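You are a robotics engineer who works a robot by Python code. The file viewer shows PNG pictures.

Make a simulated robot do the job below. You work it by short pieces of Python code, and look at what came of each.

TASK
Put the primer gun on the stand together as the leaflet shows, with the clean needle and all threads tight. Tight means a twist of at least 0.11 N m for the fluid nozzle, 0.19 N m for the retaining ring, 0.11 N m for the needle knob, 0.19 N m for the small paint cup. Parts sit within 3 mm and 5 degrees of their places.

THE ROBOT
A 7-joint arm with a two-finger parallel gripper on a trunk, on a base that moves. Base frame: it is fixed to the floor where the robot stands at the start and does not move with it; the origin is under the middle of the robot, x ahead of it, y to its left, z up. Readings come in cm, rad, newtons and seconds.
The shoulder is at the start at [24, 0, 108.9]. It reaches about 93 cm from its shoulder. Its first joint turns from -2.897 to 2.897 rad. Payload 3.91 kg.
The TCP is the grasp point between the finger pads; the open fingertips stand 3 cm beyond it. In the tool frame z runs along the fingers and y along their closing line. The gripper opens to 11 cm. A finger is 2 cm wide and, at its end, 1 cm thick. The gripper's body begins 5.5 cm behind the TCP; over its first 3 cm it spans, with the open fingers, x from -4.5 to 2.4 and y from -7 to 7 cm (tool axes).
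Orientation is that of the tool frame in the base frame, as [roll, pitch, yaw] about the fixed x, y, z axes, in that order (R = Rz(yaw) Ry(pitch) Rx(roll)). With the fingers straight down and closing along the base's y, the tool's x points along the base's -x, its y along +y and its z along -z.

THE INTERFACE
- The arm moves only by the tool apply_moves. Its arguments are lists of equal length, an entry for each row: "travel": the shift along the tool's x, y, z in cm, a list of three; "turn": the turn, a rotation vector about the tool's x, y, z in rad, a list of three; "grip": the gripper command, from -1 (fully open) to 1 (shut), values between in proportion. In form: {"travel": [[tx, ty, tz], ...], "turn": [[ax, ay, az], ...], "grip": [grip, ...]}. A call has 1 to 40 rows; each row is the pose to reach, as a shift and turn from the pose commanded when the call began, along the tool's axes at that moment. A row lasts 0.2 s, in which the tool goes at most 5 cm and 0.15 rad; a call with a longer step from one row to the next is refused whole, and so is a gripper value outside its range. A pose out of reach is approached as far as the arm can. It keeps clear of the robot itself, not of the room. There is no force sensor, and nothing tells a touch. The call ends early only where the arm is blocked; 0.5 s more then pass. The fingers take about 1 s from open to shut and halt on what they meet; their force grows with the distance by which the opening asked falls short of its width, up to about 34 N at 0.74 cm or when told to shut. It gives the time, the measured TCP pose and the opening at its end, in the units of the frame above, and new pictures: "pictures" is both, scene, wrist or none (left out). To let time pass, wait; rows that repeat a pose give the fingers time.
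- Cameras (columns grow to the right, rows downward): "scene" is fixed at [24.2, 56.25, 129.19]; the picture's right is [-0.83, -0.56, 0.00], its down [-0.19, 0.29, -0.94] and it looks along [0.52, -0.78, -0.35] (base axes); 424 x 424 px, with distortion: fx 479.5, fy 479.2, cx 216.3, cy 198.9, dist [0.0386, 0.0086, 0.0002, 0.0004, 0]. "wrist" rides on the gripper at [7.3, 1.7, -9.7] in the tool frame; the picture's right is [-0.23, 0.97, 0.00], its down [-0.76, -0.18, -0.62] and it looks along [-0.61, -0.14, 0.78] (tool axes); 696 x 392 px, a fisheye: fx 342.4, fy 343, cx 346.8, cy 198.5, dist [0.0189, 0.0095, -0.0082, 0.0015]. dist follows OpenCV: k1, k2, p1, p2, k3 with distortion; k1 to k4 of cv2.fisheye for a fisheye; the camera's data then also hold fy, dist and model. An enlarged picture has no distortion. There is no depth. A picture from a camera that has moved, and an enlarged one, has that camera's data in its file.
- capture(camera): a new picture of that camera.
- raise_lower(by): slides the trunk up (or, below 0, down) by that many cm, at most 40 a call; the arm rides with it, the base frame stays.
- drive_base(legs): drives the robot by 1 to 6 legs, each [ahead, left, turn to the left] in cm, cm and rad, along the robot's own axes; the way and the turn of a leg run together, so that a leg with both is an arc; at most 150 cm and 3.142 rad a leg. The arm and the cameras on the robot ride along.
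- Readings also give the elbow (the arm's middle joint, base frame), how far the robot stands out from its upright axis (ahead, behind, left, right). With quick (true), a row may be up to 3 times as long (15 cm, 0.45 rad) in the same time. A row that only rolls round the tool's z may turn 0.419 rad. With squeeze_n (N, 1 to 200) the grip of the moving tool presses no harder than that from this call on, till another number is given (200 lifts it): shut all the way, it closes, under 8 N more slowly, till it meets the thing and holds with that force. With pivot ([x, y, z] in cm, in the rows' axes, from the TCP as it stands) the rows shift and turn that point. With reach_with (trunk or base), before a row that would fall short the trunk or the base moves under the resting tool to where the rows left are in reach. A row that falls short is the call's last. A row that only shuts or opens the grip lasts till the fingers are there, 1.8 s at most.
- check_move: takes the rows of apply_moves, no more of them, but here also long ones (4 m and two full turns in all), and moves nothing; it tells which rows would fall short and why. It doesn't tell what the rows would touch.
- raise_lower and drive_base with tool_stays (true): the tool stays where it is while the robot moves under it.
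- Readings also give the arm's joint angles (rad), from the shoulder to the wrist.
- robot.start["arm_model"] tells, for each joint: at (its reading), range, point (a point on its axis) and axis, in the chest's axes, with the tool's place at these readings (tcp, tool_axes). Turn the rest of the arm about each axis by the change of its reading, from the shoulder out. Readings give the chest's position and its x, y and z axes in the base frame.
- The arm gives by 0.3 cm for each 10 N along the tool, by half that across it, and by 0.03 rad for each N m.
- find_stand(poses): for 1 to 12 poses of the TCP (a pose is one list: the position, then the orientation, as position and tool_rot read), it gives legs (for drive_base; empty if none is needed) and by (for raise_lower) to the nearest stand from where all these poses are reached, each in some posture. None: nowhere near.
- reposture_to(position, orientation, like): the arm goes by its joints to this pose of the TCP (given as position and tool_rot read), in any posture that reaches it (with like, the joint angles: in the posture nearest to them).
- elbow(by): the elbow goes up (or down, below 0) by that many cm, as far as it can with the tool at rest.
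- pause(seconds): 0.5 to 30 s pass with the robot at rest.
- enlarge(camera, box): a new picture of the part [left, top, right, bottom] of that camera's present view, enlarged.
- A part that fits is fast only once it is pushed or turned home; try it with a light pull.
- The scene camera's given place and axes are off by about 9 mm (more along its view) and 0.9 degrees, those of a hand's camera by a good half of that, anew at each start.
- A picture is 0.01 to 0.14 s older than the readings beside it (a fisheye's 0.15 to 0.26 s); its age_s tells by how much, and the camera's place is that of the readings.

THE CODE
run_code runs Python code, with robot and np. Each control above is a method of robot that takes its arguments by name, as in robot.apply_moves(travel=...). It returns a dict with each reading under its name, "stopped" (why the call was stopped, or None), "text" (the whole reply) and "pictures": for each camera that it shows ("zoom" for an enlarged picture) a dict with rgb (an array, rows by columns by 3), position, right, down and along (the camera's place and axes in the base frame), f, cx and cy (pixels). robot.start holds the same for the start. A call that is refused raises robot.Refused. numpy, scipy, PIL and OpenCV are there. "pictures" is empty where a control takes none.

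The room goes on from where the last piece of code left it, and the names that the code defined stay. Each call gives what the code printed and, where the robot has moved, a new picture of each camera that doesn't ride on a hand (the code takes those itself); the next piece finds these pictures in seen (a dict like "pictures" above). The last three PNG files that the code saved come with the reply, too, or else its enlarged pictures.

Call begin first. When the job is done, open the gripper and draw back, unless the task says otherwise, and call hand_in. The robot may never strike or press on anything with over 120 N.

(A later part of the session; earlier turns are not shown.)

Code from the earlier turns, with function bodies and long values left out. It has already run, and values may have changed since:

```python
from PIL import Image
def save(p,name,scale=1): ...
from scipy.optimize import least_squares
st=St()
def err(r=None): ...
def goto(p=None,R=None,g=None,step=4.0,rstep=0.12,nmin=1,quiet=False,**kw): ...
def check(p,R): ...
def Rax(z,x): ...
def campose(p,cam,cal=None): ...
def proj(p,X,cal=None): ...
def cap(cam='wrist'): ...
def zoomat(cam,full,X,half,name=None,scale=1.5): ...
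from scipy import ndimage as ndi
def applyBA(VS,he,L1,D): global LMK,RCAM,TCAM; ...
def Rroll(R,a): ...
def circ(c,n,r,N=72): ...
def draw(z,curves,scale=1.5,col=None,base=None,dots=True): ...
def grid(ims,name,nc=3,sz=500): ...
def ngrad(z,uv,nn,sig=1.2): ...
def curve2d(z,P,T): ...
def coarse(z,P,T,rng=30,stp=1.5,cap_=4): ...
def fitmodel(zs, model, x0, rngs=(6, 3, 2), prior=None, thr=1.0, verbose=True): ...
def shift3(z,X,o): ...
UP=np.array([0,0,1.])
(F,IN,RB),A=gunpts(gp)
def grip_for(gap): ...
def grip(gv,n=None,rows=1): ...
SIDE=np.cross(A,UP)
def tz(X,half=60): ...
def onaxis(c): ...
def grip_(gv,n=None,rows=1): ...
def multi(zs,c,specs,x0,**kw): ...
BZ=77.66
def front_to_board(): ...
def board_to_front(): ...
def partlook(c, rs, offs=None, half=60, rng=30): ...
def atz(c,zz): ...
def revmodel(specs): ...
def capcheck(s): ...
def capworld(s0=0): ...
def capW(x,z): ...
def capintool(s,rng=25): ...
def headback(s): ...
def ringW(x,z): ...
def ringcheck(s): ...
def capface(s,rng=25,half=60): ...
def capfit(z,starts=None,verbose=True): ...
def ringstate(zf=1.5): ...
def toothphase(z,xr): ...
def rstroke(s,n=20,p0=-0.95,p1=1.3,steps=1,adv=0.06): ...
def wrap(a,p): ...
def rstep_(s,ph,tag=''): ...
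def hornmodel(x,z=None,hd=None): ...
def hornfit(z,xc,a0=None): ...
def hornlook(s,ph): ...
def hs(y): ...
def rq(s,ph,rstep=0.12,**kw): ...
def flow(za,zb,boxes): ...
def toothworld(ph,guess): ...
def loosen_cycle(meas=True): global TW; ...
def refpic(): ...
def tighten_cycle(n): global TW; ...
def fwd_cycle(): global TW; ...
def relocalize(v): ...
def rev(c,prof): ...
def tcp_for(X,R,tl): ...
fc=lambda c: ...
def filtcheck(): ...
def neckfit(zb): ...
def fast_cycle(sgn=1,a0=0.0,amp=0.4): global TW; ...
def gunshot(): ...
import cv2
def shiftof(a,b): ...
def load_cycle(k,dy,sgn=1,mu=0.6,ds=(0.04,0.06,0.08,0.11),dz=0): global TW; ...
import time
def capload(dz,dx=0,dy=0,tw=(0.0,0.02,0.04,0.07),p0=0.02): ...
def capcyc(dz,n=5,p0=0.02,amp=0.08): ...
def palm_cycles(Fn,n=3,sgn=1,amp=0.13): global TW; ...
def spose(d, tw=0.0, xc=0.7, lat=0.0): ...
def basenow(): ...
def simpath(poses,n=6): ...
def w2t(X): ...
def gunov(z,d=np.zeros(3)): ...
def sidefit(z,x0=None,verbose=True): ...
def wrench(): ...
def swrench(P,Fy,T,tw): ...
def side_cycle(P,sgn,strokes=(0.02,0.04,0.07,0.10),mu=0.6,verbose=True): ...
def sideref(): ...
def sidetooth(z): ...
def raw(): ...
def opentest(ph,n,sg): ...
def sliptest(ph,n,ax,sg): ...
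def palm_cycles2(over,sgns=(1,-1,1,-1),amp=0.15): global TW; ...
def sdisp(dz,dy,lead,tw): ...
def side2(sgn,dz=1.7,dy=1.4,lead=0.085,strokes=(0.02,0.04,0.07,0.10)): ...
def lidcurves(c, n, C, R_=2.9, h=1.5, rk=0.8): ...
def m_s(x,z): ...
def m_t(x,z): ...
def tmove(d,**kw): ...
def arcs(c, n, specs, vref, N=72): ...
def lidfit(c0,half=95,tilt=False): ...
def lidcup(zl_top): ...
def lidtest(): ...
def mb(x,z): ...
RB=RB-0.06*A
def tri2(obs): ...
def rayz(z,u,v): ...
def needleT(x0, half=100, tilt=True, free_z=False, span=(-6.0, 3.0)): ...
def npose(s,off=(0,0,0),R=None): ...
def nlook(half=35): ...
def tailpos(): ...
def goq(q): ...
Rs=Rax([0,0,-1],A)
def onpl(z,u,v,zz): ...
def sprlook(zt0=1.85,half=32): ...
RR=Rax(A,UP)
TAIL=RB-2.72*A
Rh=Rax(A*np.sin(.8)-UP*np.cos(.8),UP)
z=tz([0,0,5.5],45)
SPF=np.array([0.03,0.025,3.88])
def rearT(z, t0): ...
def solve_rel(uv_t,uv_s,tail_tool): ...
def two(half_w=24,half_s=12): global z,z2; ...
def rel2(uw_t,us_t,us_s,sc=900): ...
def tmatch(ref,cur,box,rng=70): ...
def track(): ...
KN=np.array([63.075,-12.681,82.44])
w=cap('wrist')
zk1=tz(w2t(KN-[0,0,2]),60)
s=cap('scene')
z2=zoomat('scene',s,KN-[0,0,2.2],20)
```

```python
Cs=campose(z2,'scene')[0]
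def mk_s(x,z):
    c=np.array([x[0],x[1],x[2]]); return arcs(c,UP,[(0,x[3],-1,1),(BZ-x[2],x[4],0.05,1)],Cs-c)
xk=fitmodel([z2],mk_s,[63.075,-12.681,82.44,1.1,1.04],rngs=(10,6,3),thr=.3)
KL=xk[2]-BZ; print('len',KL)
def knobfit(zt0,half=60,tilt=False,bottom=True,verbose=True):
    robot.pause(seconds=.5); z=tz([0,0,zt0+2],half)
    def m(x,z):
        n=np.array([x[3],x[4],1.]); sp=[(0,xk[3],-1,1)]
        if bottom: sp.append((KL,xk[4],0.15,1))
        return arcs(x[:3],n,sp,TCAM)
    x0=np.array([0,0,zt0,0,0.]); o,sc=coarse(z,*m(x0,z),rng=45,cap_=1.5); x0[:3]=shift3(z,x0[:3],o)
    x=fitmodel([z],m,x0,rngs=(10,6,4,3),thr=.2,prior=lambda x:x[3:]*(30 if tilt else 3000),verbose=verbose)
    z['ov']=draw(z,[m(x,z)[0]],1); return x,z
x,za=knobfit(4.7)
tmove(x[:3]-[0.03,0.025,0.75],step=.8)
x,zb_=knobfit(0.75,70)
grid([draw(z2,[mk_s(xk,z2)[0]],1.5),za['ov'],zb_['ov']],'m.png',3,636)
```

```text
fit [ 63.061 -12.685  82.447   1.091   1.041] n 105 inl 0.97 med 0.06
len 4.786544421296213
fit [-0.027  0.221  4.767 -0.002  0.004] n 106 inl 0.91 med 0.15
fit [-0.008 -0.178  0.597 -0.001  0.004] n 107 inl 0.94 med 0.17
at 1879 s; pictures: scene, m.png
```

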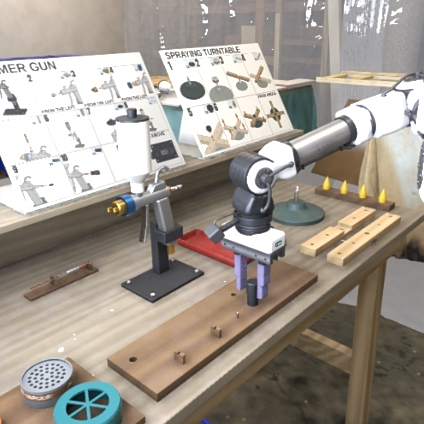

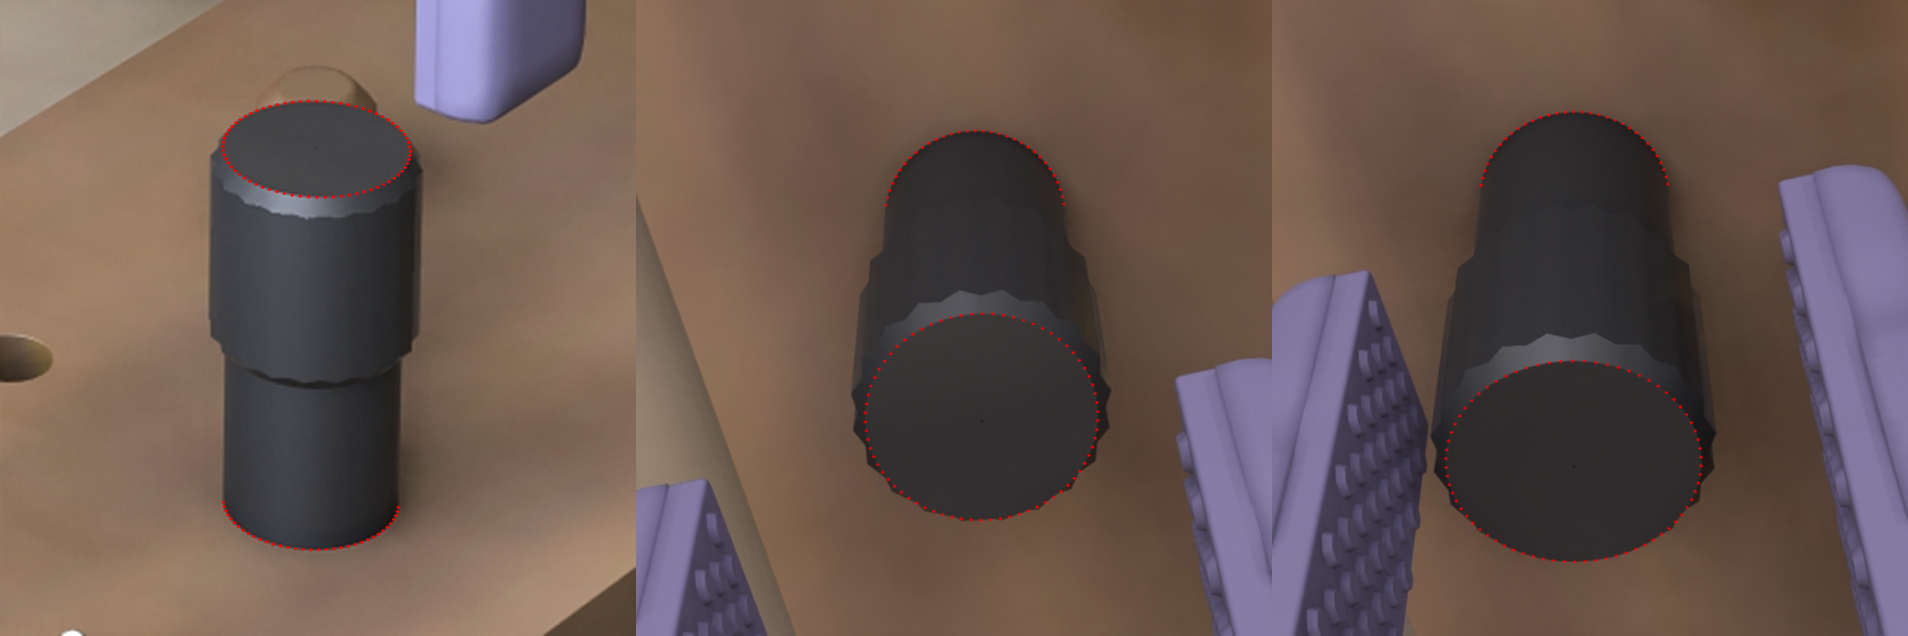

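```python
for i in range(3):
    d=x[:3]-[0.03,0.025,0.7]
    if np.hypot(*d[:2])<0.06: break
    tmove(0.75*d,step=.2); x,zb_=knobfit(0.7,70)
grip(1,15)
x,za=knobfit(0.7,70,tilt=True)
goto(st.p+[0,0,1.5],step=.3,quiet=True); print(err()[0].round(2))
goto(st.p+[0,0,4.5],step=.8,quiet=True)
xK,zb_=knobfit(0.7,70,tilt=True); print(st.last['finger_gap'])
s=cap('scene'); z2=zoomat('scene',s,KN+[0,0,0],35)
grid([zb_['ov'],z2['rgb']],'m.png',2,696)
```

```text
fit [ 0.02  -0.032  0.655 -0.001  0.004] n 107 inl 0.94 med 0.17
grip t 1881.5 pos [63.17, -12.7, 83.0] dp [-0.09  0.27  0.  ] dr(tool) [0.005 0.002 0.001] gap 2.37 q [1.18, 1.663, -1.845, 2.368, -1.698, 1.314, -0.363] elb [43.87, -42.07, 113.2] 
fit [ 0.     0.023  0.644 -0.     0.004] n 107 inl 0.97 med 0.17
[-0.26  0.35  0.1 ]
fit [-0.004  0.022  0.649 -0.001  0.003] n 107 inl 0.98 med 0.12
2.31
at 1885 s; pictures: scene, m.png
```

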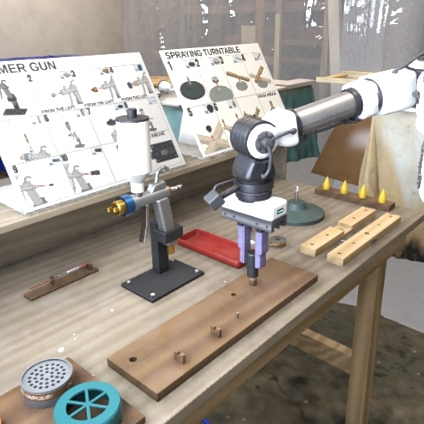

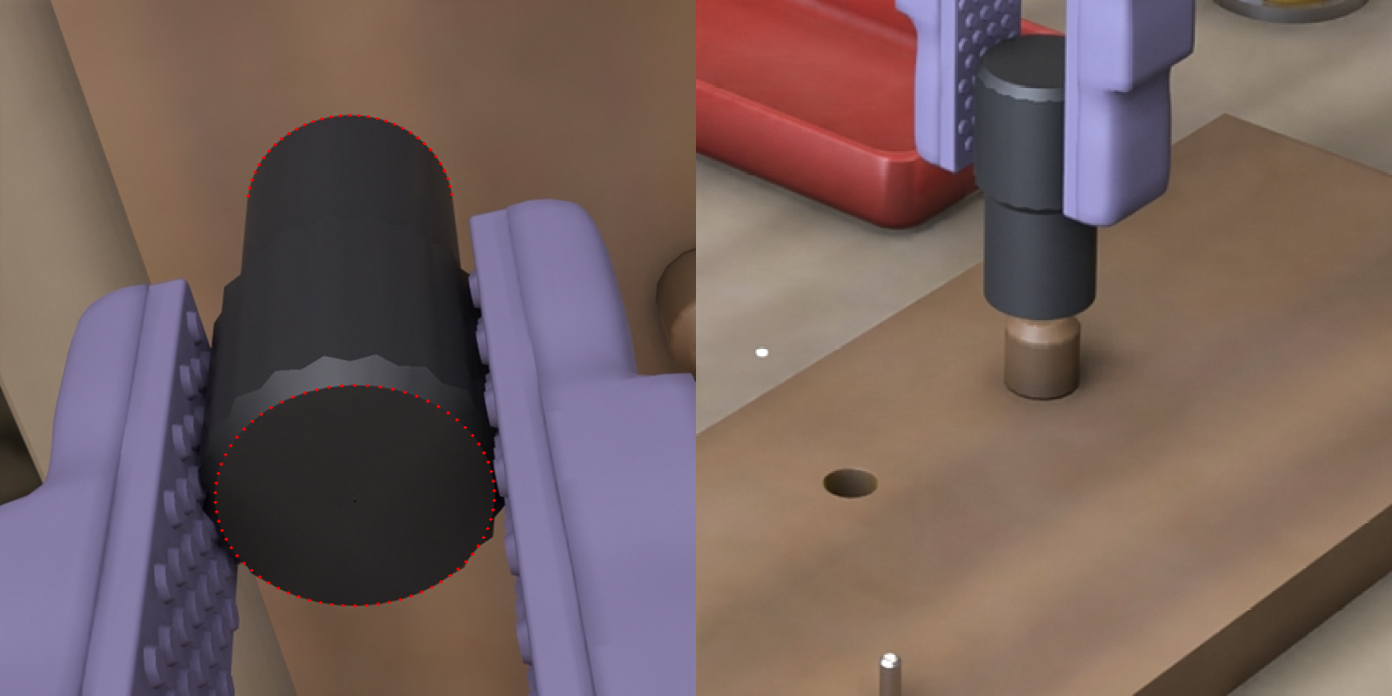

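```python
KM=np.array([0.0,0.022,0.649+KL]); PH0,PH1=-1.15,0.944
KO=np.array([0.15,-0.28,-0.1])
def kpose(s,ph): return RB+(s-KM[2])*A+KO, Rroll(RR,ph)
goto([64,-14,99],Rs,quiet=True)
goto([70,-25,101],Rh,quiet=True)
goto(kpose(-7,0)[0]+[-3,0,1],RR,quiet=True)
goto(*kpose(-6,PH0),quiet=True)
goto(*kpose(-4.2,PH0),step=1); print(st.last['joints allow a turn about the tool\'s z of'])
def bushT(s,half=50):
    # bush face centre in the tool frame, from the wrist camera
    robot.pause(seconds=.5); n=st.R.T@A; b0=KM+np.array([0,0,-s]); z=tz(b0-[0,0,.5],half)
    lo=-0.3 if s<-1.5 else 0.15
    def m(x,z): return arcs(x[:3],n,[(0.07,.745,lo+.2,1),(0.984,1.24,lo,1)] if s<-0.3 else [(0.984,1.24,lo,1)],TCAM,72)
    o,sc=coarse(z,*m(b0,z),rng=50,cap_=3); x0=shift3(z,b0,o)
    x=fitmodel([z],m,x0,rngs=(8,5,3),thr=.3,verbose=False)
    s_=cap('scene'); z2=zoomat('scene',s_,RB-1.5*A,22); Cs=campose(z2,'scene')[0]
    def mk(y,z):
        c=RB-st.R@y; n_=st.R[:,2]; e=np.cross(n_,Cs-c); e/=np.linalg.norm(e)
        P,T=arcs(c,n_,[(0,xk[4],0.1,1)],Cs-c,48)
        L=np.array([c-n_*a+sg*xk[4]*e for a in np.arange(.2,1.6,.1) for sg in (1,-1)])
        return np.vstack([P,L]),np.vstack([T,np.tile(n_,(len(L),1))])
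    y0=x-KM; o,sc=coarse(z2,*mk(y0,z2),rng=12,cap_=2)
    c=RB-st.R@y0; y1=st.R.T@(RB-shift3(z2,c,o)); d=(c-Cs)/np.linalg.norm(c-Cs)
    y=fitmodel([z2],mk,y1,rngs=(4,3,2),thr=.2,prior=lambda y:[(st.R@(y-y1))@d*300],verbose=False)
    dw_=(x-TCAM)/np.linalg.norm(x-TCAM); dsc=st.R.T@d
    def f(D): 
        a=D-(x-KM); b=D-y; return np.r_[(a-dw_*(a@dw_))/0.015,(a@dw_)/0.12,(b-dsc*(b@dsc))/0.03]
    D=least_squares(f,y0).x
    print('bush-mouth: wrist',(x-KM).round(3),'scene',y.round(3),'joint',D.round(3),'err',(err()[0]@st.R).round(2),(err()[1]*1000).round())
    grid([draw(z,[m(x,z)[0]],1),draw(z2,[mk(y,z2)[0],arcs(RB,A,[(0.07,.745,-1,1),(0.984,1.24,-1,1)],UP,36)[0]],1.64)],'m.png',2,800)
    return D
D=bushT(-4.2)
```

```text
t 1893.1 pos [82.46, -23.9, 95.99] dp [-0.2   0.36  0.08] dr(tool) [-0.003  0.     0.002] gap 2.31 q [1.045, 0.929, -0.991, 1.232, -0.796, 1.653, -2.503] elb [45.63, -34.37, 90.95] 
[6.283, -0.524]
bush-mouth: wrist [0.024 0.09  4.078] scene [-0.03   0.056  4.136] joint [-0.007  0.079  4.152] err [ 0.25 -0.02  0.33] [-3.  0.  2.]
at 1894 s; pictures: scene, m.png
```

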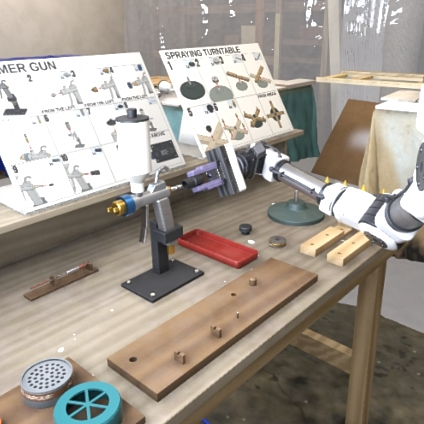

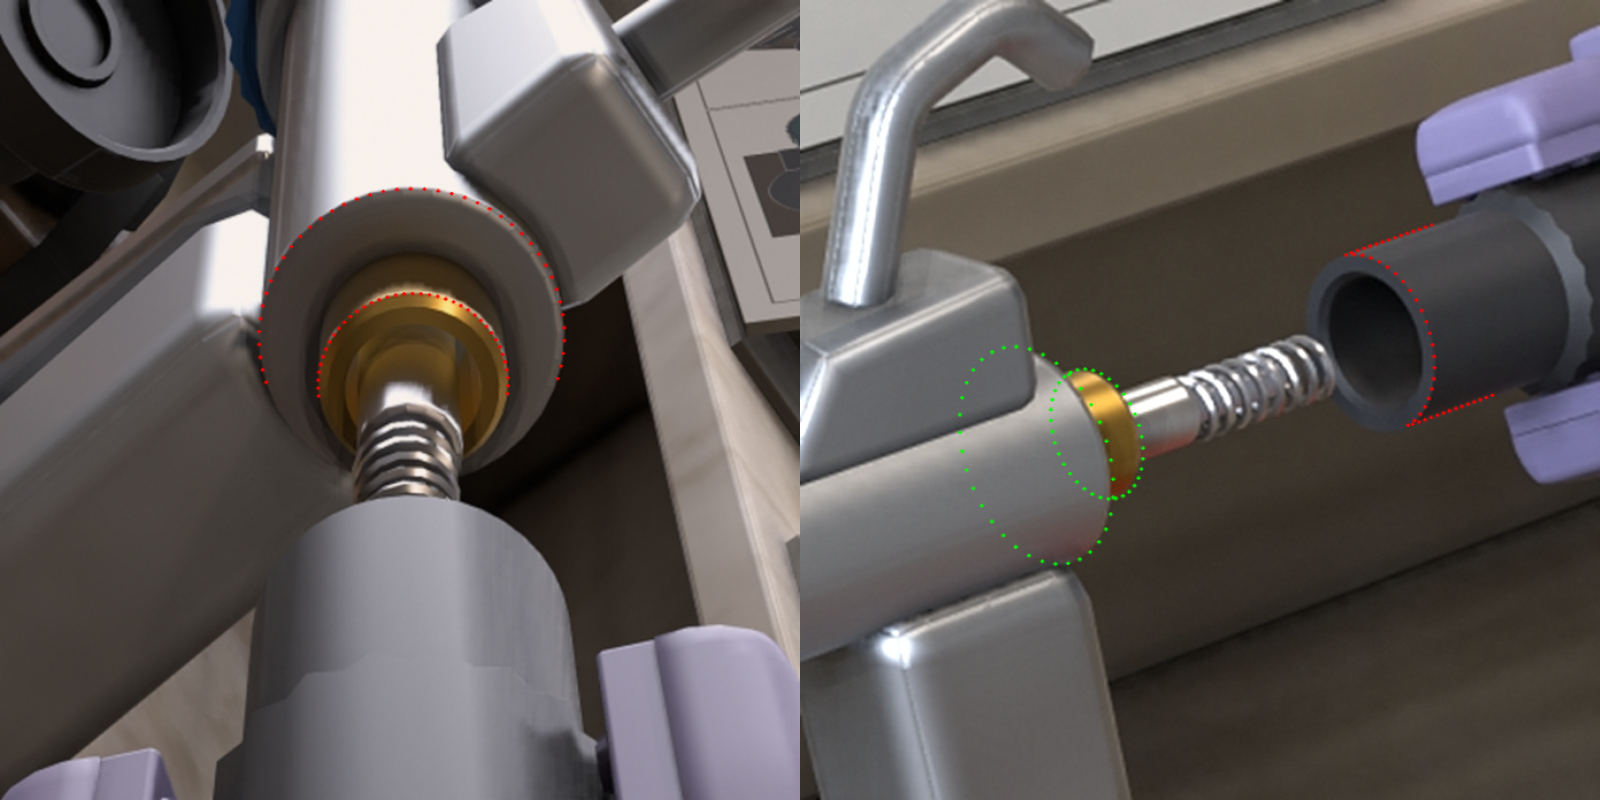

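```python
KO=KO+st.R@np.array([D[0],D[1]*.7,D[2]-4.2])
goto(*kpose(-2.0,PH0),step=.5,quiet=True); print((err()[0]@st.R).round(2))
goto(*kpose(-0.5,PH0),step=.3,quiet=True); D=bushT(-0.5)
for i in range(5):
    if np.hypot(*D[:2])<0.045: break
    KO=KO+st.R@np.array([.7*D[0],.7*D[1],.5*(D[2]-.5)]); goto(*kpose(-0.5,PH0),step=.3,quiet=True); D=bushT(-0.5)
```

```text
[0.15 0.02 0.21]
bush-mouth: wrist [ 0.171 -0.06   0.386] scene [ 0.101 -0.125  0.466] joint [ 0.123 -0.082  0.482] err [ 0.37 -0.01  0.12] [-3.  0.  2.]
bush-mouth: wrist [-0.077 -0.006  0.74 ] scene [ 0.102 -0.055  0.552] joint [0.032 0.002 0.523] err [0.28 0.05 0.11] [-3. -2.  2.]
at 1898 s; pictures: scene, m.png
```

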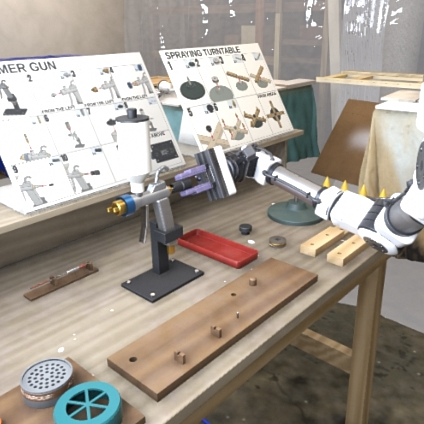

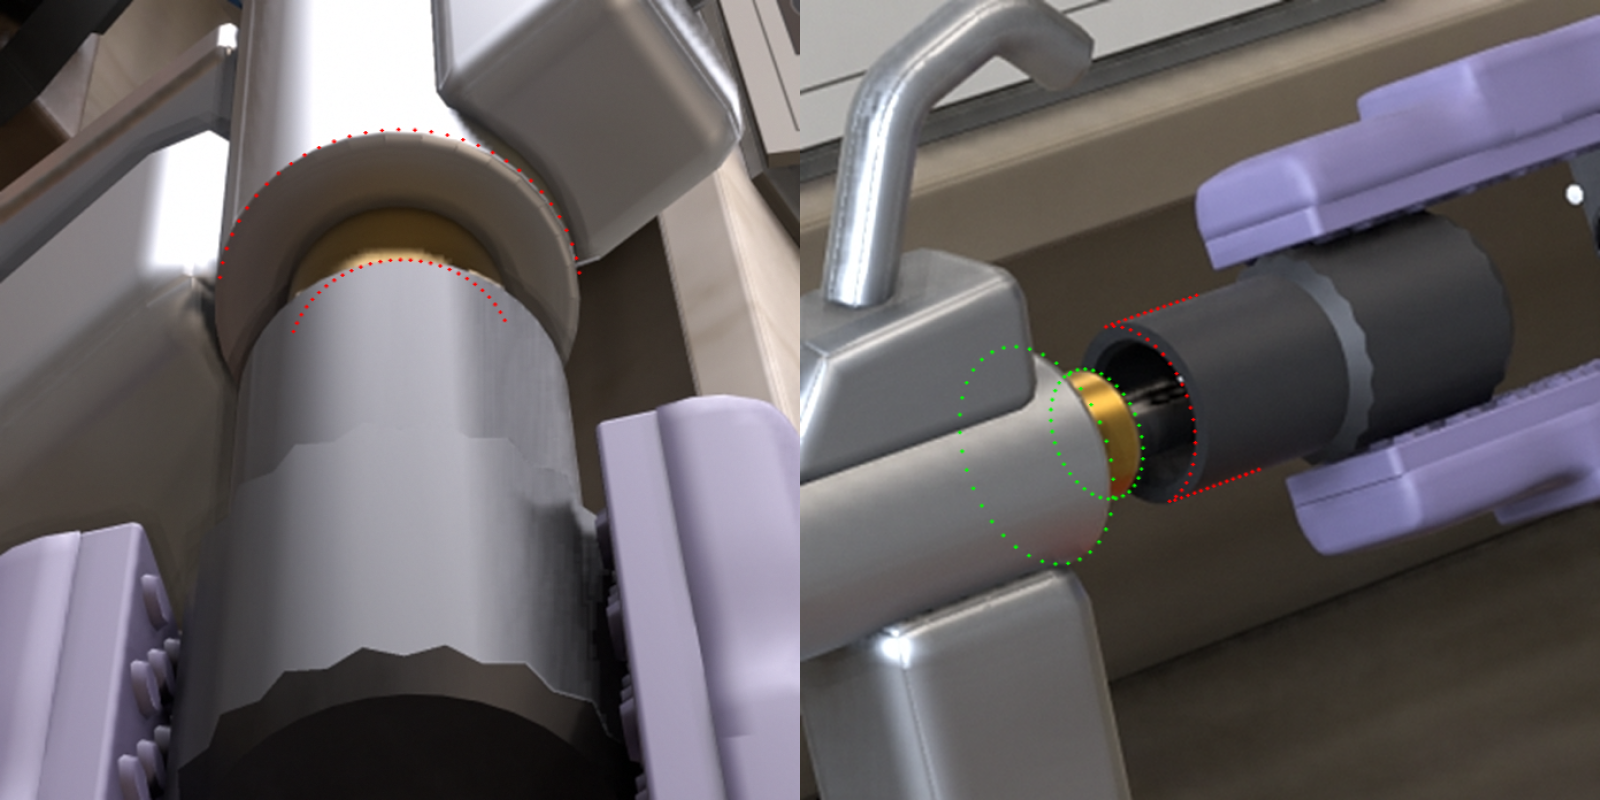

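```python
def kmeas(s,show_=True):
    robot.pause(seconds=.5); n=st.R.T@A; b0=KM+np.array([0,0,-s]); z=tz(b0-[0,0,.5],45)
    lo=-0.15 if s<0.2 else 0.3
    def m(x,z): return arcs(x[:3],n,[(0.984,1.24,lo,1)],TCAM,120)
    o,sc=coarse(z,*m(b0,z),rng=40,cap_=3); x0=shift3(z,b0,o)
    x=fitmodel([z],m,x0,rngs=(6,4,3),thr=.3,prior=lambda x:[(x[2]-b0[2])*10],verbose=False)
    s_=cap('scene'); z2=zoomat('scene',s_,RB-1.5*A,22); Cs=campose(z2,'scene')[0]
    def mk(y,z):
        c=RB-st.R@y; n_=st.R[:,2]; e=np.cross(n_,Cs-c); e/=np.linalg.norm(e)
        P,T=arcs(c,n_,[(0,xk[4],0.1,1),(0,0.79,0.2,1),(-2.1,1.04,.3,1)],Cs-c,48)
        L=np.array([c-n_*a+sg*xk[4]*e for a in np.arange(.3,1.6,.1) for sg in (1,-1)])
        return np.vstack([P,L]),np.vstack([T,np.tile(n_,(len(L),1))])
    y0=np.array([0,0,-s]); o,sc=coarse(z2,*mk(y0,z2),rng=14,cap_=1.5)
    c=RB-st.R@y0; y1=st.R.T@(RB-shift3(z2,c,o)); d=(c-Cs)/np.linalg.norm(c-Cs)
    y=fitmodel([z2],mk,y1,rngs=(3,2),thr=.2,prior=lambda y:[(st.R@(y-y1))@d*300],verbose=False)
    dw_=(x+[0,0,.984]-TCAM); dw_/=np.linalg.norm(dw_); dsc=st.R.T@d
    def f(D): 
        a=D-(x-KM); b=D-y; return np.r_[(a-dw_*(a@dw_))/0.015,(a@dw_)/0.2,(b-dsc*(b@dsc))/0.03]
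    D=least_squares(f,y0).x
    print('bush-mouth: wrist',(x-KM).round(3),'scene',y.round(3),'joint',D.round(3),'err',(err()[0]@st.R).round(2),(err()[1]*1000).round())
    if show_: grid([draw(z,[m(x,z)[0]],1),draw(z2,[mk(y,z2)[0]],1.64)],'m.png',2,800)
    return D
D=kmeas(-0.6)
```

```text
bush-mouth: wrist [-0.041 -0.031  0.607] scene [-0.056 -0.064  0.664] joint [-0.065 -0.042  0.658] err [0.28 0.05 0.11] [-3. -2.  2.]
at 1899 s; pictures: scene, m.png
```

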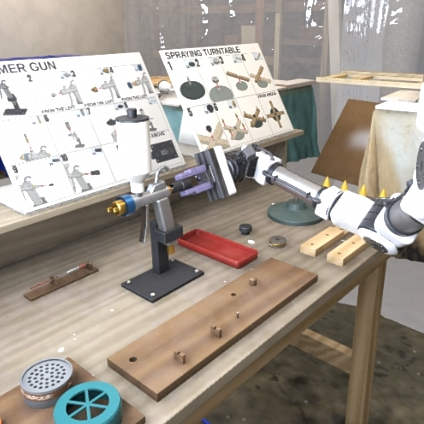

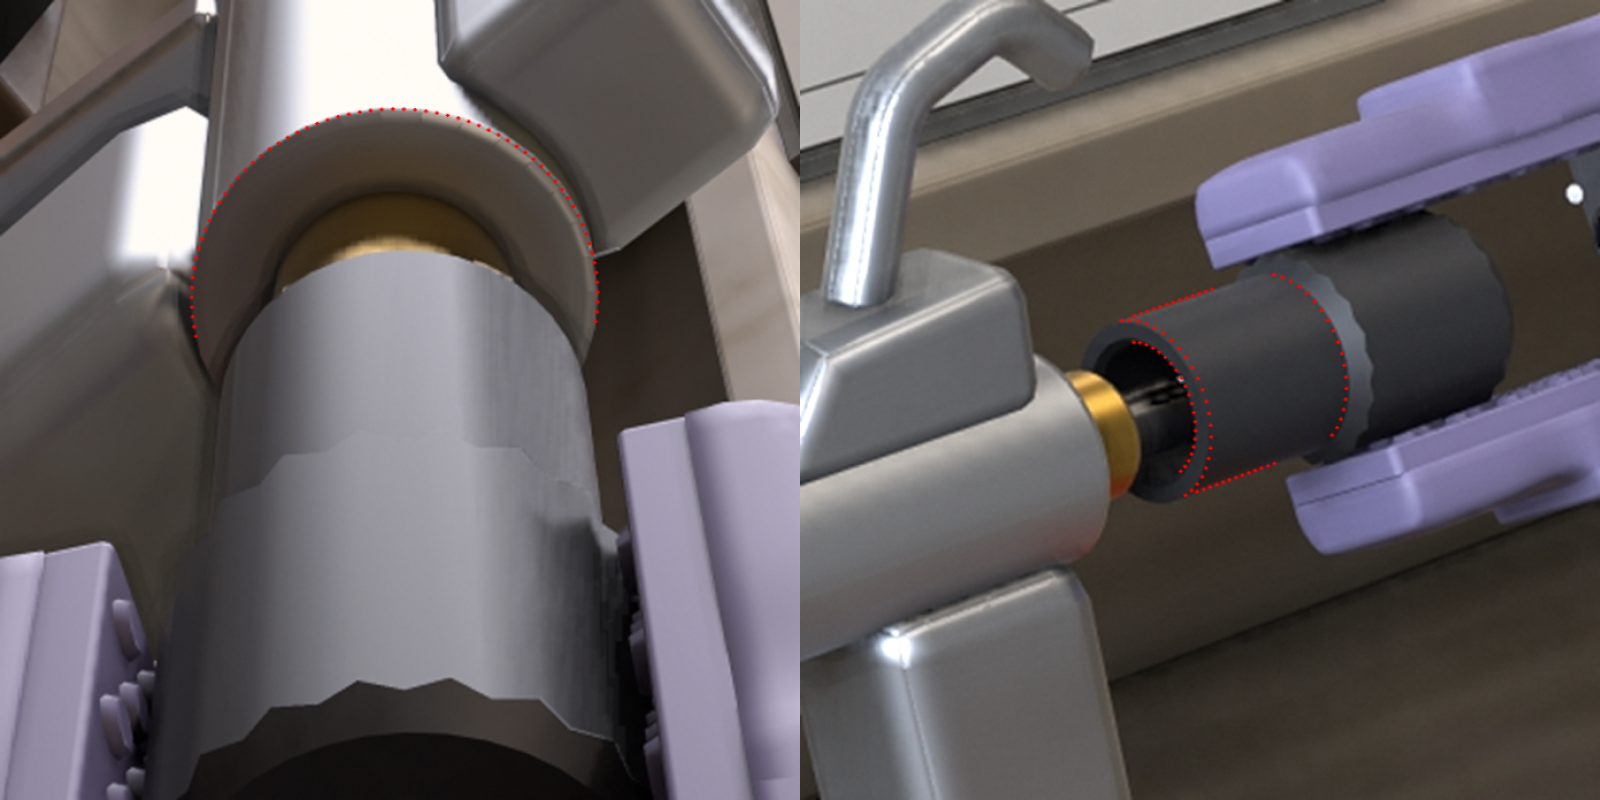

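```python
KO=KO+st.R@np.array([.6*D[0],.6*D[1],D[2]-.5])
goto(*kpose(-0.17,PH0),step=.2,quiet=True); D=kmeas(-0.17)
for i in range(5):
    if np.hypot(*D[:2])<0.045: break
    KO=KO+st.R@np.array([.7*D[0],.7*D[1],.5*(D[2]-.17)]); goto(*kpose(-0.17,PH0),step=.3,quiet=True); D=kmeas(-0.17)
for s_ in (0.15,0.45,0.7):
    goto(*kpose(s_,PH0),step=.12,quiet=True); D=kmeas(-D[2]+0.25); print(s_)
    if s_+D[2]>0.22: break
```

```text
bush-mouth: wrist [-0.036  0.101  0.133] scene [-0.027  0.03   0.198] joint [-0.057  0.083  0.178] err [ 0.26 -0.11  0.14] [-3. -2.  2.]
bush-mouth: wrist [-0.007 -0.011  0.061] scene [ 0.031 -0.043  0.145] joint [-0.026 -0.021  0.1  ] err [0.34 0.02 0.2 ] [-3.  0.  2.]
bush-mouth: wrist [ 0.014  0.005 -0.256] scene [ 0.013 -0.032 -0.158] joint [-0.021 -0.008 -0.184] err [ 0.27 -0.07  0.22] [-3.  0.  2.]
0.15
bush-mouth: wrist [ 0.086  0.028 -0.558] scene [-0.033 -0.017 -0.395] joint [-0.005  0.004 -0.376] err [ 0.29 -0.1   0.13] [-4. -1.  1.]
0.45
bush-mouth: wrist [ 0.11   0.033 -0.611] scene [-0.133 -0.019 -0.483] joint [-0.003  0.004 -0.383] err [ 0.3  -0.11 -0.13] [-4. -2.  3.]
0.7
at 1905 s; pictures: scene, m.png
```

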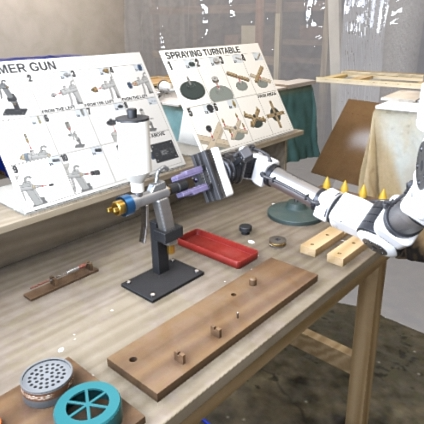

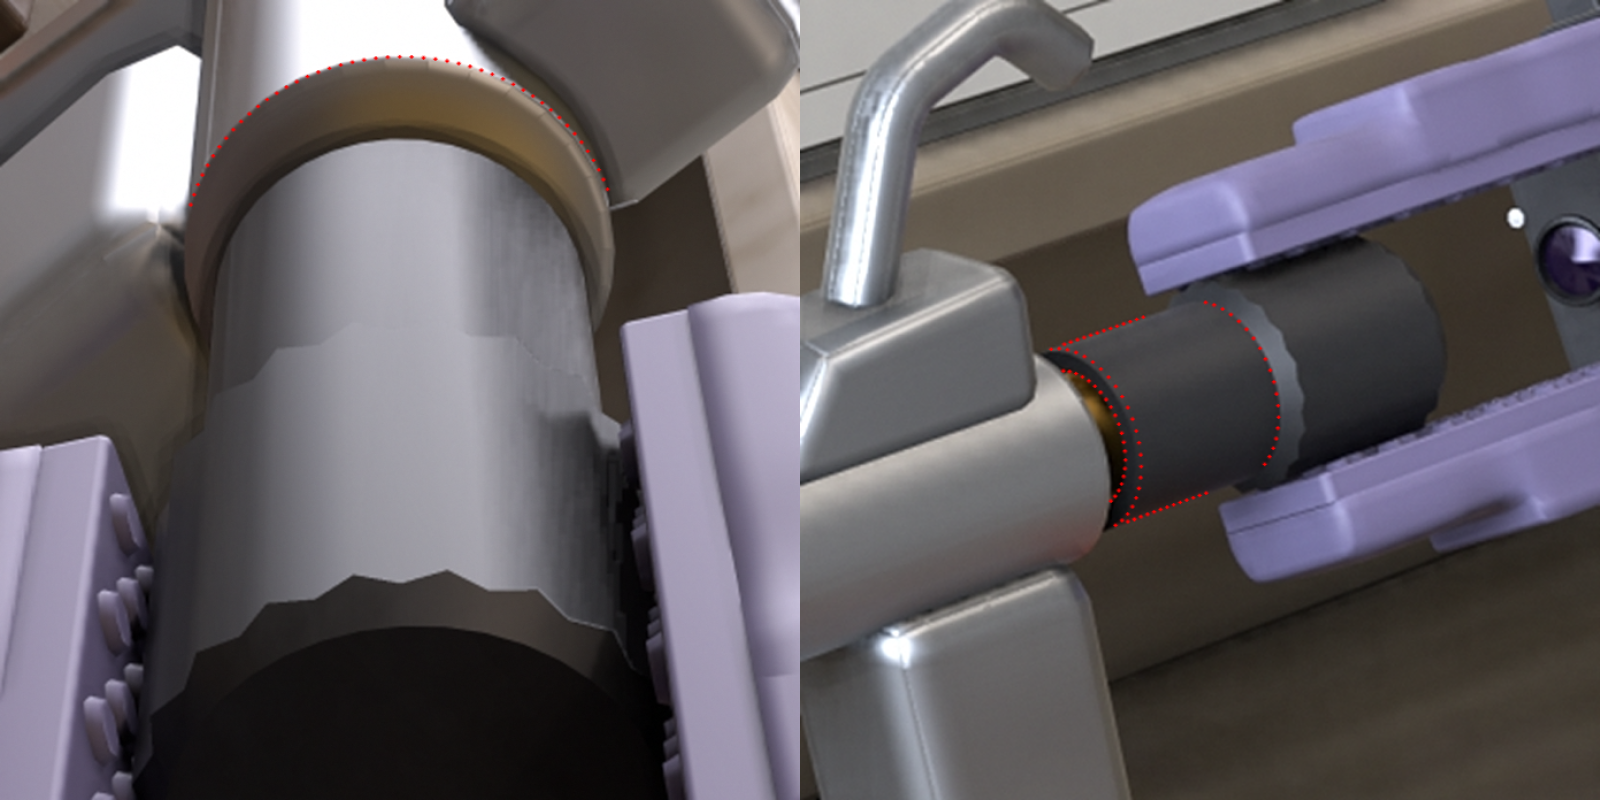

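```python
SK=0.62
for ph in np.linspace(PH0,PH1,5)[1:]:
    goto(*kpose(SK,ph),rstep=.1,quiet=True); print(round(ph,2),(err()[0]@st.R).round(2),(err()[1]*1000).round(),st.last['finger_gap'],st.last['elbow'])
def ksplit():
    robot.pause(seconds=.5); s_=cap('scene'); z2=zoomat('scene',s_,RB-1.5*A,22); Cs=campose(z2,'scene')[0]
    def mk(y,z):
        c=RB+y[0]*A; return arcs(c,A,[(0,xk[4],0.2,1),(-2.1,1.04,.35,1)],Cs-c,72)
    sc=[(np.minimum(ngrad(z2,*[a[None] for a in curve2d(z2,*mk([t],z2))]),1.5).mean(),t) for t in np.arange(0.1,1.1,.01)]
    y=fitmodel([z2],mk,[max(sc)[1]],rngs=(2,),thr=.2,verbose=False)
    print('knob mouth s %.3f'%y[0]); return y[0],draw(z2,[mk(y,z2)[0][::2]],1.5)
a,im1=ksplit()
goto(*kpose(0.15,PH1),step=.15,quiet=True); print('pull',(err()[0]@st.R).round(2)); b,im2=ksplit()
goto(*kpose(0.45,PH1),step=.15,quiet=True)
grid([im1,im2],'m.png',2,636)
```

```text
-0.63 [ 0.2  -0.22 -0.03] [-3.  4. -2.] 2.31 [45.21, -34.4, 90.79]
-0.1 [ 0.05 -0.29 -0.01] [-3.  5. -1.] 2.31 [44.83, -36.04, 92.15]
0.42 [-0.08 -0.27  0.01] [-2.  3.  2.] 2.31 [44.63, -37.09, 94.35]
0.94 [-0.14 -0.2  -0.02] [ 3.  4. -0.] 2.31 [44.51, -38.44, 96.21]
knob mouth s 0.474
pull [-0.14 -0.19  0.45]
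knob mouth s 0.465
at 1914 s; pictures: scene, m.png
```

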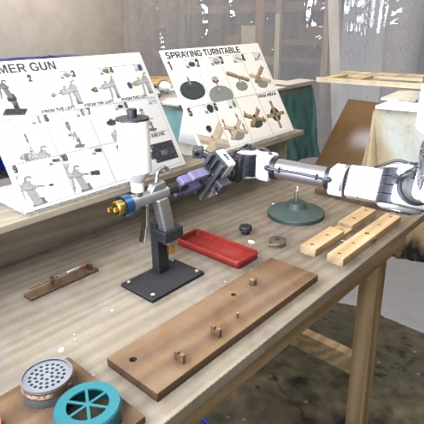

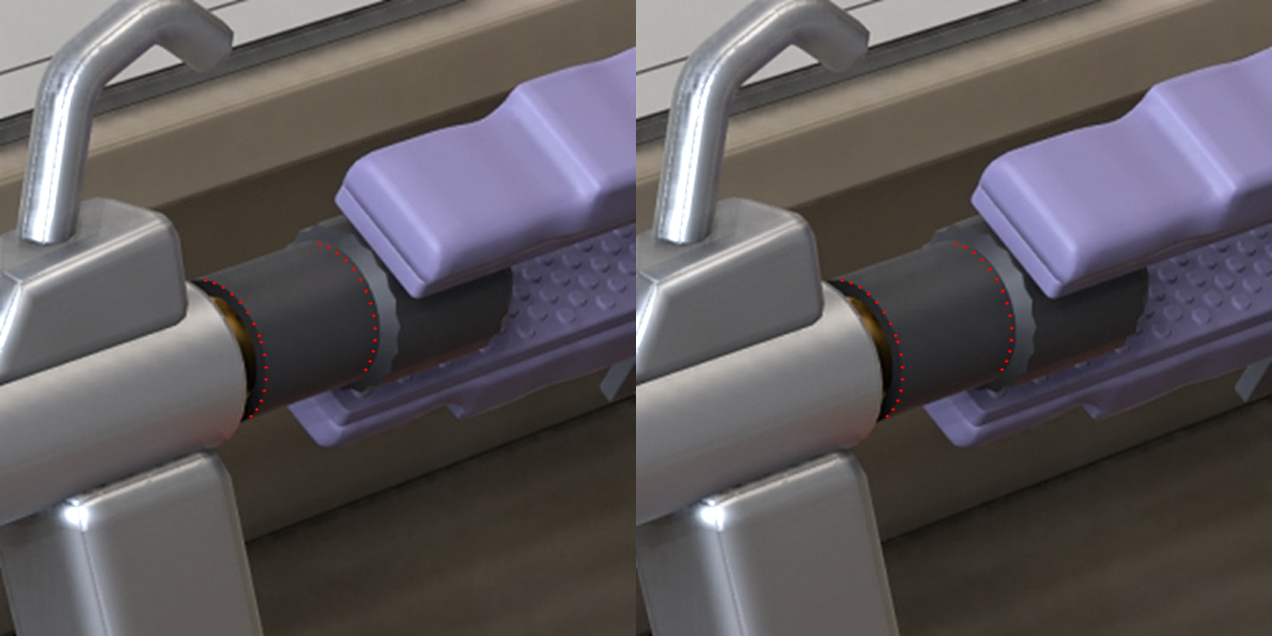

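```python
SK=0.47
def kstroke(n=25):
    global SK
    grip_(grip_for(3.4))
    goto(*kpose(SK,PH0),rstep=.3,quiet=True); grip_(1,n); g0=st.last['finger_gap']; L=[]; hit=False
    for ph in np.linspace(PH0,PH1,8)[1:]:
        goto(*kpose(SK+0.04*(ph-PH0)/2.1,ph),rstep=.1,quiet=True); d=err()[1][2]; L.append((round(d*1000),st.last['finger_gap']))
        if d<-0.008 or st.last['finger_gap']>g0+0.03: hit=True; break
    print(g0,L,'ph %.2f'%ph,(err()[0]@st.R).round(2)); s_,im=ksplit(); SK=s_
    return hit,ph,im
for i in range(6):
    hit,ph,im=kstroke()
    if hit: break
Image.fromarray(im).save('m.png')
```

```text
2.43 [(6, 2.43), (0, 2.43), (4, 2.43), (0, 2.43), (2, 2.43), (3, 2.43), (4, 2.43)] ph 0.94 [-0.16 -0.23  0.25]
knob mouth s 0.423
2.41 [(4, 2.41), (6, 2.41), (6, 2.41), (3, 2.41), (1, 2.41), (1, 2.41), (0, 2.41)] ph 0.94 [-0.04 -0.25  0.27]
knob mouth s 0.454
2.34 [(-1, 2.34), (1, 2.34), (0, 2.34), (3, 2.34), (-2, 2.34), (1, 2.34), (1, 2.34)] ph 0.94 [-0.12 -0.18  0.33]
knob mouth s 0.485
2.42 [(2, 2.42), (4, 2.42), (-2, 2.42), (-1, 2.42), (-1, 2.41), (-1, 2.41), (-1, 2.41)] ph 0.94 [-0.17 -0.23  0.35]
knob mouth s 0.519
2.4 [(4, 2.39), (2, 2.39), (3, 2.39), (-2, 2.39), (2, 2.39), (1, 2.39), (3, 2.39)] ph 0.94 [-0.18 -0.16  0.34]
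knob mouth s 0.551
2.36 [(-1, 2.33), (2, 2.33), (-2, 2.33), (-3, 2.33), (2, 2.33), (1, 2.33), (-3, 2.33)] ph 0.94 [-0.16 -0.14  0.32]
knob mouth s 0.585
at 1984 s; pictures: scene, m.png
```

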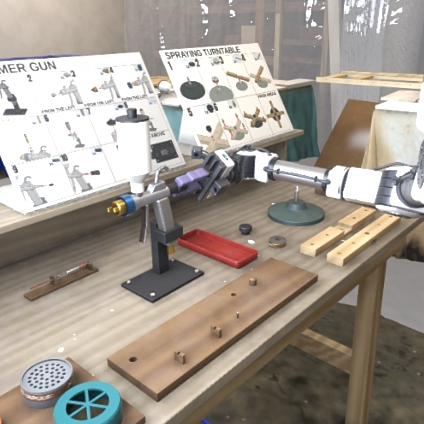

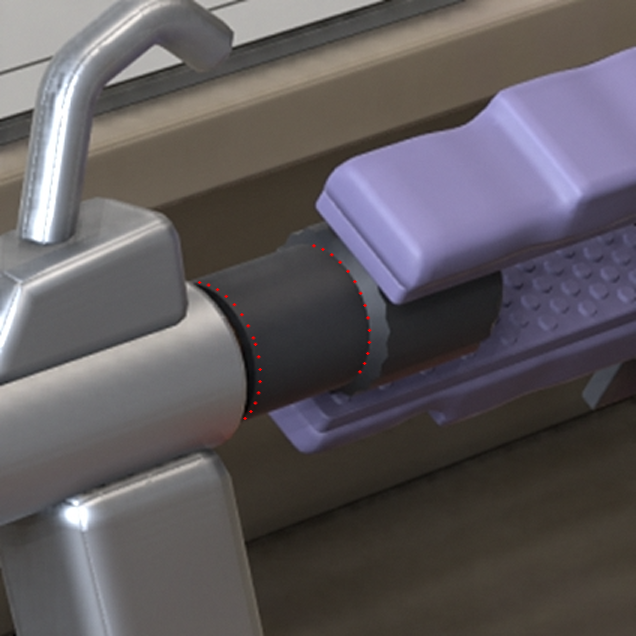

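```python
for i in range(10):
    hit,ph,im=kstroke()
    if hit: break
Image.fromarray(im).save('m.png')
```

```text
2.39 [(2, 2.39), (0, 2.4), (7, 2.4), (-1, 2.4), (1, 2.4), (9, 2.4), (-3, 2.4)] ph 0.94 [-0.14 -0.22  0.43]
knob mouth s 0.619
2.42 [(-3, 2.42), (1, 2.42), (1, 2.42), (5, 2.42), (1, 2.42), (5, 2.42), (-1, 2.42)] ph 0.94 [-0.17 -0.14  0.4 ]
knob mouth s 0.650
2.33 [(0, 2.33), (-3, 2.33), (4, 2.33), (0, 2.33), (-3, 2.33), (1, 2.33), (3, 2.33)] ph 0.94 [-0.19 -0.12  0.46]
knob mouth s 0.748
2.41 [(3, 2.41), (2, 2.4), (-1, 2.4), (4, 2.4), (6, 2.4), (-1, 2.4), (2, 2.4)] ph 0.94 [-0.14 -0.17  0.58]
knob mouth s 0.721
2.41 [(3, 2.41), (2, 2.41), (0, 2.41), (1, 2.41), (0, 2.41), (3, 2.41), (-2, 2.41)] ph 0.94 [-0.2  -0.21  0.56]
knob mouth s 0.756
2.33 [(-4, 2.45)] ph -0.85 [ 0.23 -0.15  0.54]
knob mouth s 0.763
at 2045 s; pictures: scene, m.png
```

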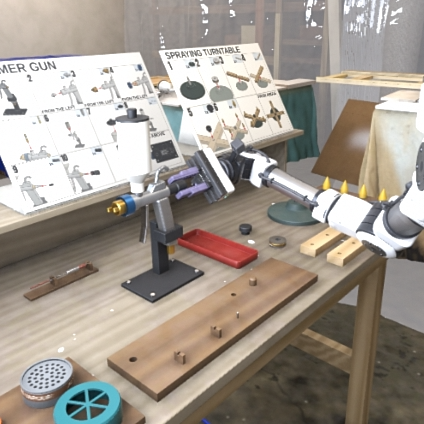

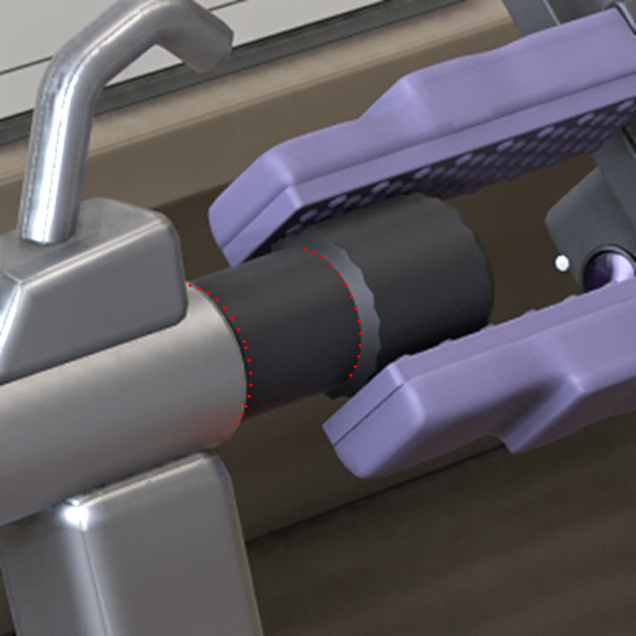

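```python
def ktooth(ph,zt0=0.6):
    x,z=knobfit(zt0,60,bottom=False,verbose=False)
    t=np.linspace(-1.1,1.1,141)+np.arctan2(TCAM[1],TCAM[0]); G=cv2.GaussianBlur(cv2.cvtColor(z['rgb'],cv2.COLOR_RGB2GRAY).astype(np.float32),(0,0),.8); sig=0
    for r_,dz in ((1.19,0.15),(1.21,0.18),(1.23,0.2)):
        uv=proj(z,x[:3]+np.c_[r_*np.cos(t),r_*np.sin(t),np.full_like(t,dz)]); v=ndi.map_coordinates(G,[uv[:,1],uv[:,0]],order=1)
        lo=ndi.gaussian_filter1d(v,12); sig=sig+(v-lo)/lo
    uv=proj(z,x[:3]+np.c_[1.09*np.cos(t),1.09*np.sin(t),0*t])
    c=(sig*np.hanning(len(t))*np.exp(20j*t)).sum()
    # sign: is the chamfer lighter or darker than the side?
    a=ndi.map_coordinates(G,proj(z,x[:3]+np.c_[1.14*np.cos(t),1.14*np.sin(t),np.full_like(t,.06)])[:,::-1].T,order=1); b=ndi.map_coordinates(G,proj(z,x[:3]+np.c_[1.24*np.cos(t),1.24*np.sin(t),np.full_like(t,.6)])[:,::-1].T,order=1)
    c=(sig*np.hanning(len(t))*(a-b)/(np.abs(a-b).mean())*np.exp(20j*t)).sum()
    w=wrap(np.angle(c)/20+ph+err()[1][2],2*np.pi/20)
    print('knob in tool',x[:3].round(2),'tooth world %.3f amp %.1f'%(w,abs(c))); return w,z,x
grip_(grip_for(3.4)); goto(*kpose(SK,PH0),quiet=True)
w0,za,x=ktooth(PH0)
KO=KO+st.R@(np.array([x[0]-0.0,x[1]-0.022,0])*0.7)
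ims=[za['rgb']]
for rep in range(2):
    goto(*kpose(SK,PH0),quiet=True); grip_(1,200); L=[st.last['finger_gap'],round(err()[1][2]*1000)]
    for d in np.arange(0.05,0.51,0.05):
        goto(*kpose(SK,PH0+d),rstep=.025,quiet=True); L.append((round(err()[1][2]*1000),st.last['finger_gap']))
    print(L,(err()[0]@st.R).round(2))
    grip_(grip_for(3.4)); goto(*kpose(SK,PH0),quiet=True); w1,zb_,x=ktooth(PH0); ims.append(zb_['rgb'])
a,im=ksplit()
grid(ims,'m.png',3,636)
```

```text
knob in tool [0.03 0.03 0.31] tooth world 0.149 amp 36.3
[2.33, 2, (-12, 2.33), (-20, 2.33), (-17, 2.36), (-16, 2.37), (-16, 2.37), (-13, 2.41), (-11, 2.4), (-13, 2.4), (-13, 2.42), (-14, 2.38)] [ 0.21 -0.14  0.51]
knob in tool [-0.    0.03  0.34] tooth world 0.150 amp 36.2
[2.34, 5, (-12, 2.34), (-19, 2.34), (-20, 2.36), (-12, 2.38), (-19, 2.38), (-12, 2.43), (-9, 2.43), (-13, 2.43), (-13, 2.39), (-5, 2.38)] [ 0.15 -0.12  0.5 ]
knob in tool [0.   0.07 0.26] tooth world 0.147 amp 36.5
knob mouth s 0.764
at 2071 s; pictures: scene, m.png
```

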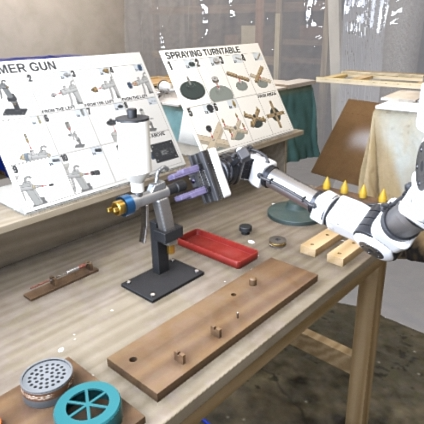

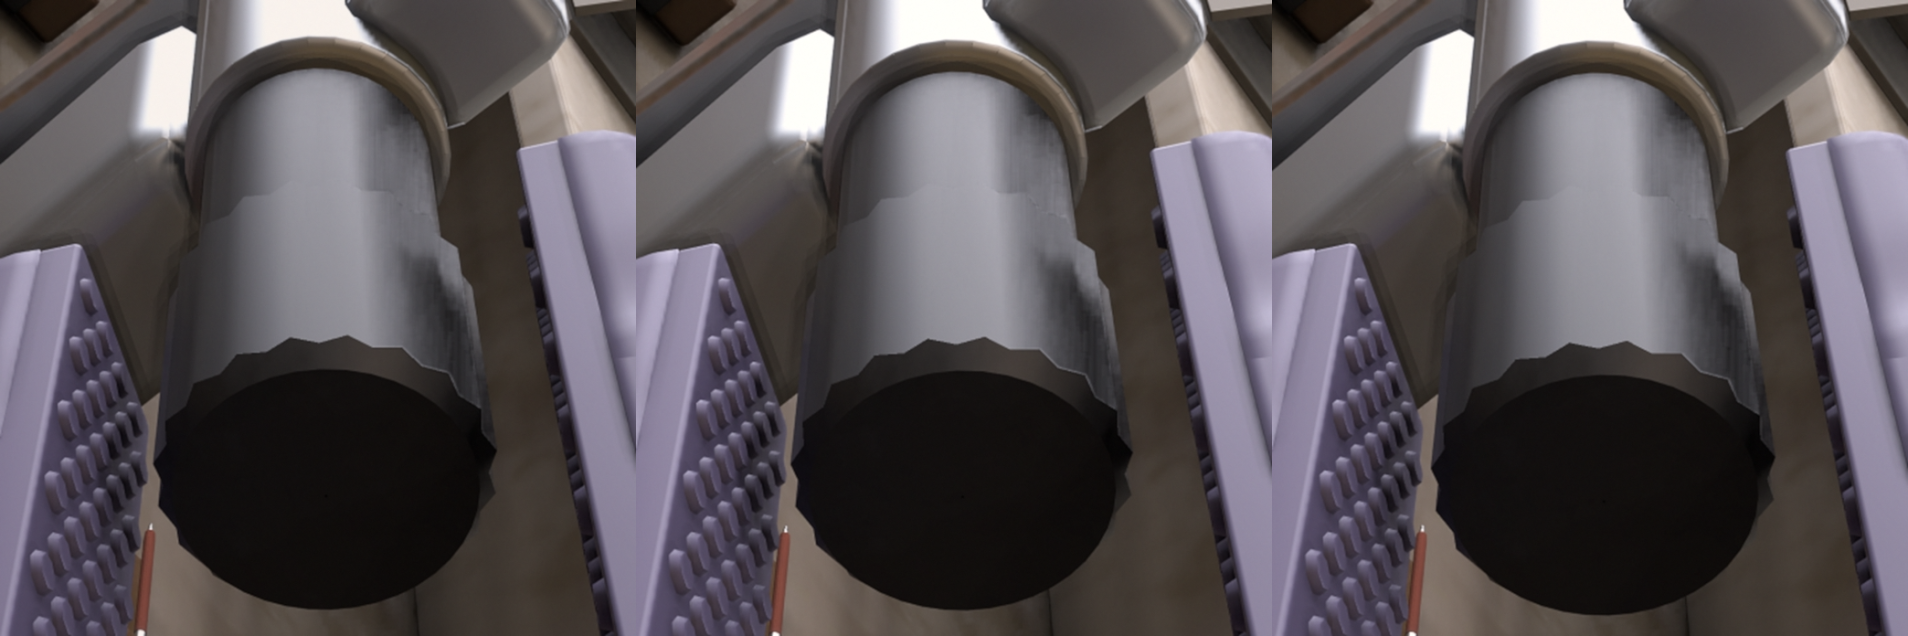

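```python
goto(*kpose(-5,PH0),step=1,quiet=True); goto(*kpose(-7,0),rstep=.2,quiet=True)
robot.pause(seconds=.5); w=cap('wrist'); save(w,'w.png')
s=cap('scene'); z2=zoomat('scene',s,np.array([84.5,-8,101]),62); Image.fromarray(z2['rgb']).resize((1000,1000),Image.BICUBIC).save('z2.png')
B=basenow()
for nm_,R_ in (('x rear',spose(0)[1]),('x up',Rax(SIDE,UP)),('x front',Rax(SIDE,A))):
    p_=F+2*A-3*SIDE
    simpath([([72,-14,100],Rax(SIDE+A,UP)),(p_-8*SIDE,Rax(SIDE,UP)),(p_-6*SIDE,R_),(p_,R_)]); print(nm_,check(p_,R_))
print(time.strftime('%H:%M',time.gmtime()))
```

```text
Traceback (most recent call last):
  File "code213", line 1, in <module>
    goto(*kpose(-5,PH0),step=1,quiet=True); goto(*kpose(-7,0),rstep=.2,quiet=True)
                                            ~~~~^^^^^^^^^^^^^^^^^^^^^^^^^^^^^^^^^^
  File "code6", line 31, in goto
    r=robot.apply_moves(travel=T,turn=W,grip=[g]*len(T),**kw)
Refused: row 1 steps farther than a row can; nothing moved
at 2073 s; pictures: scene
```

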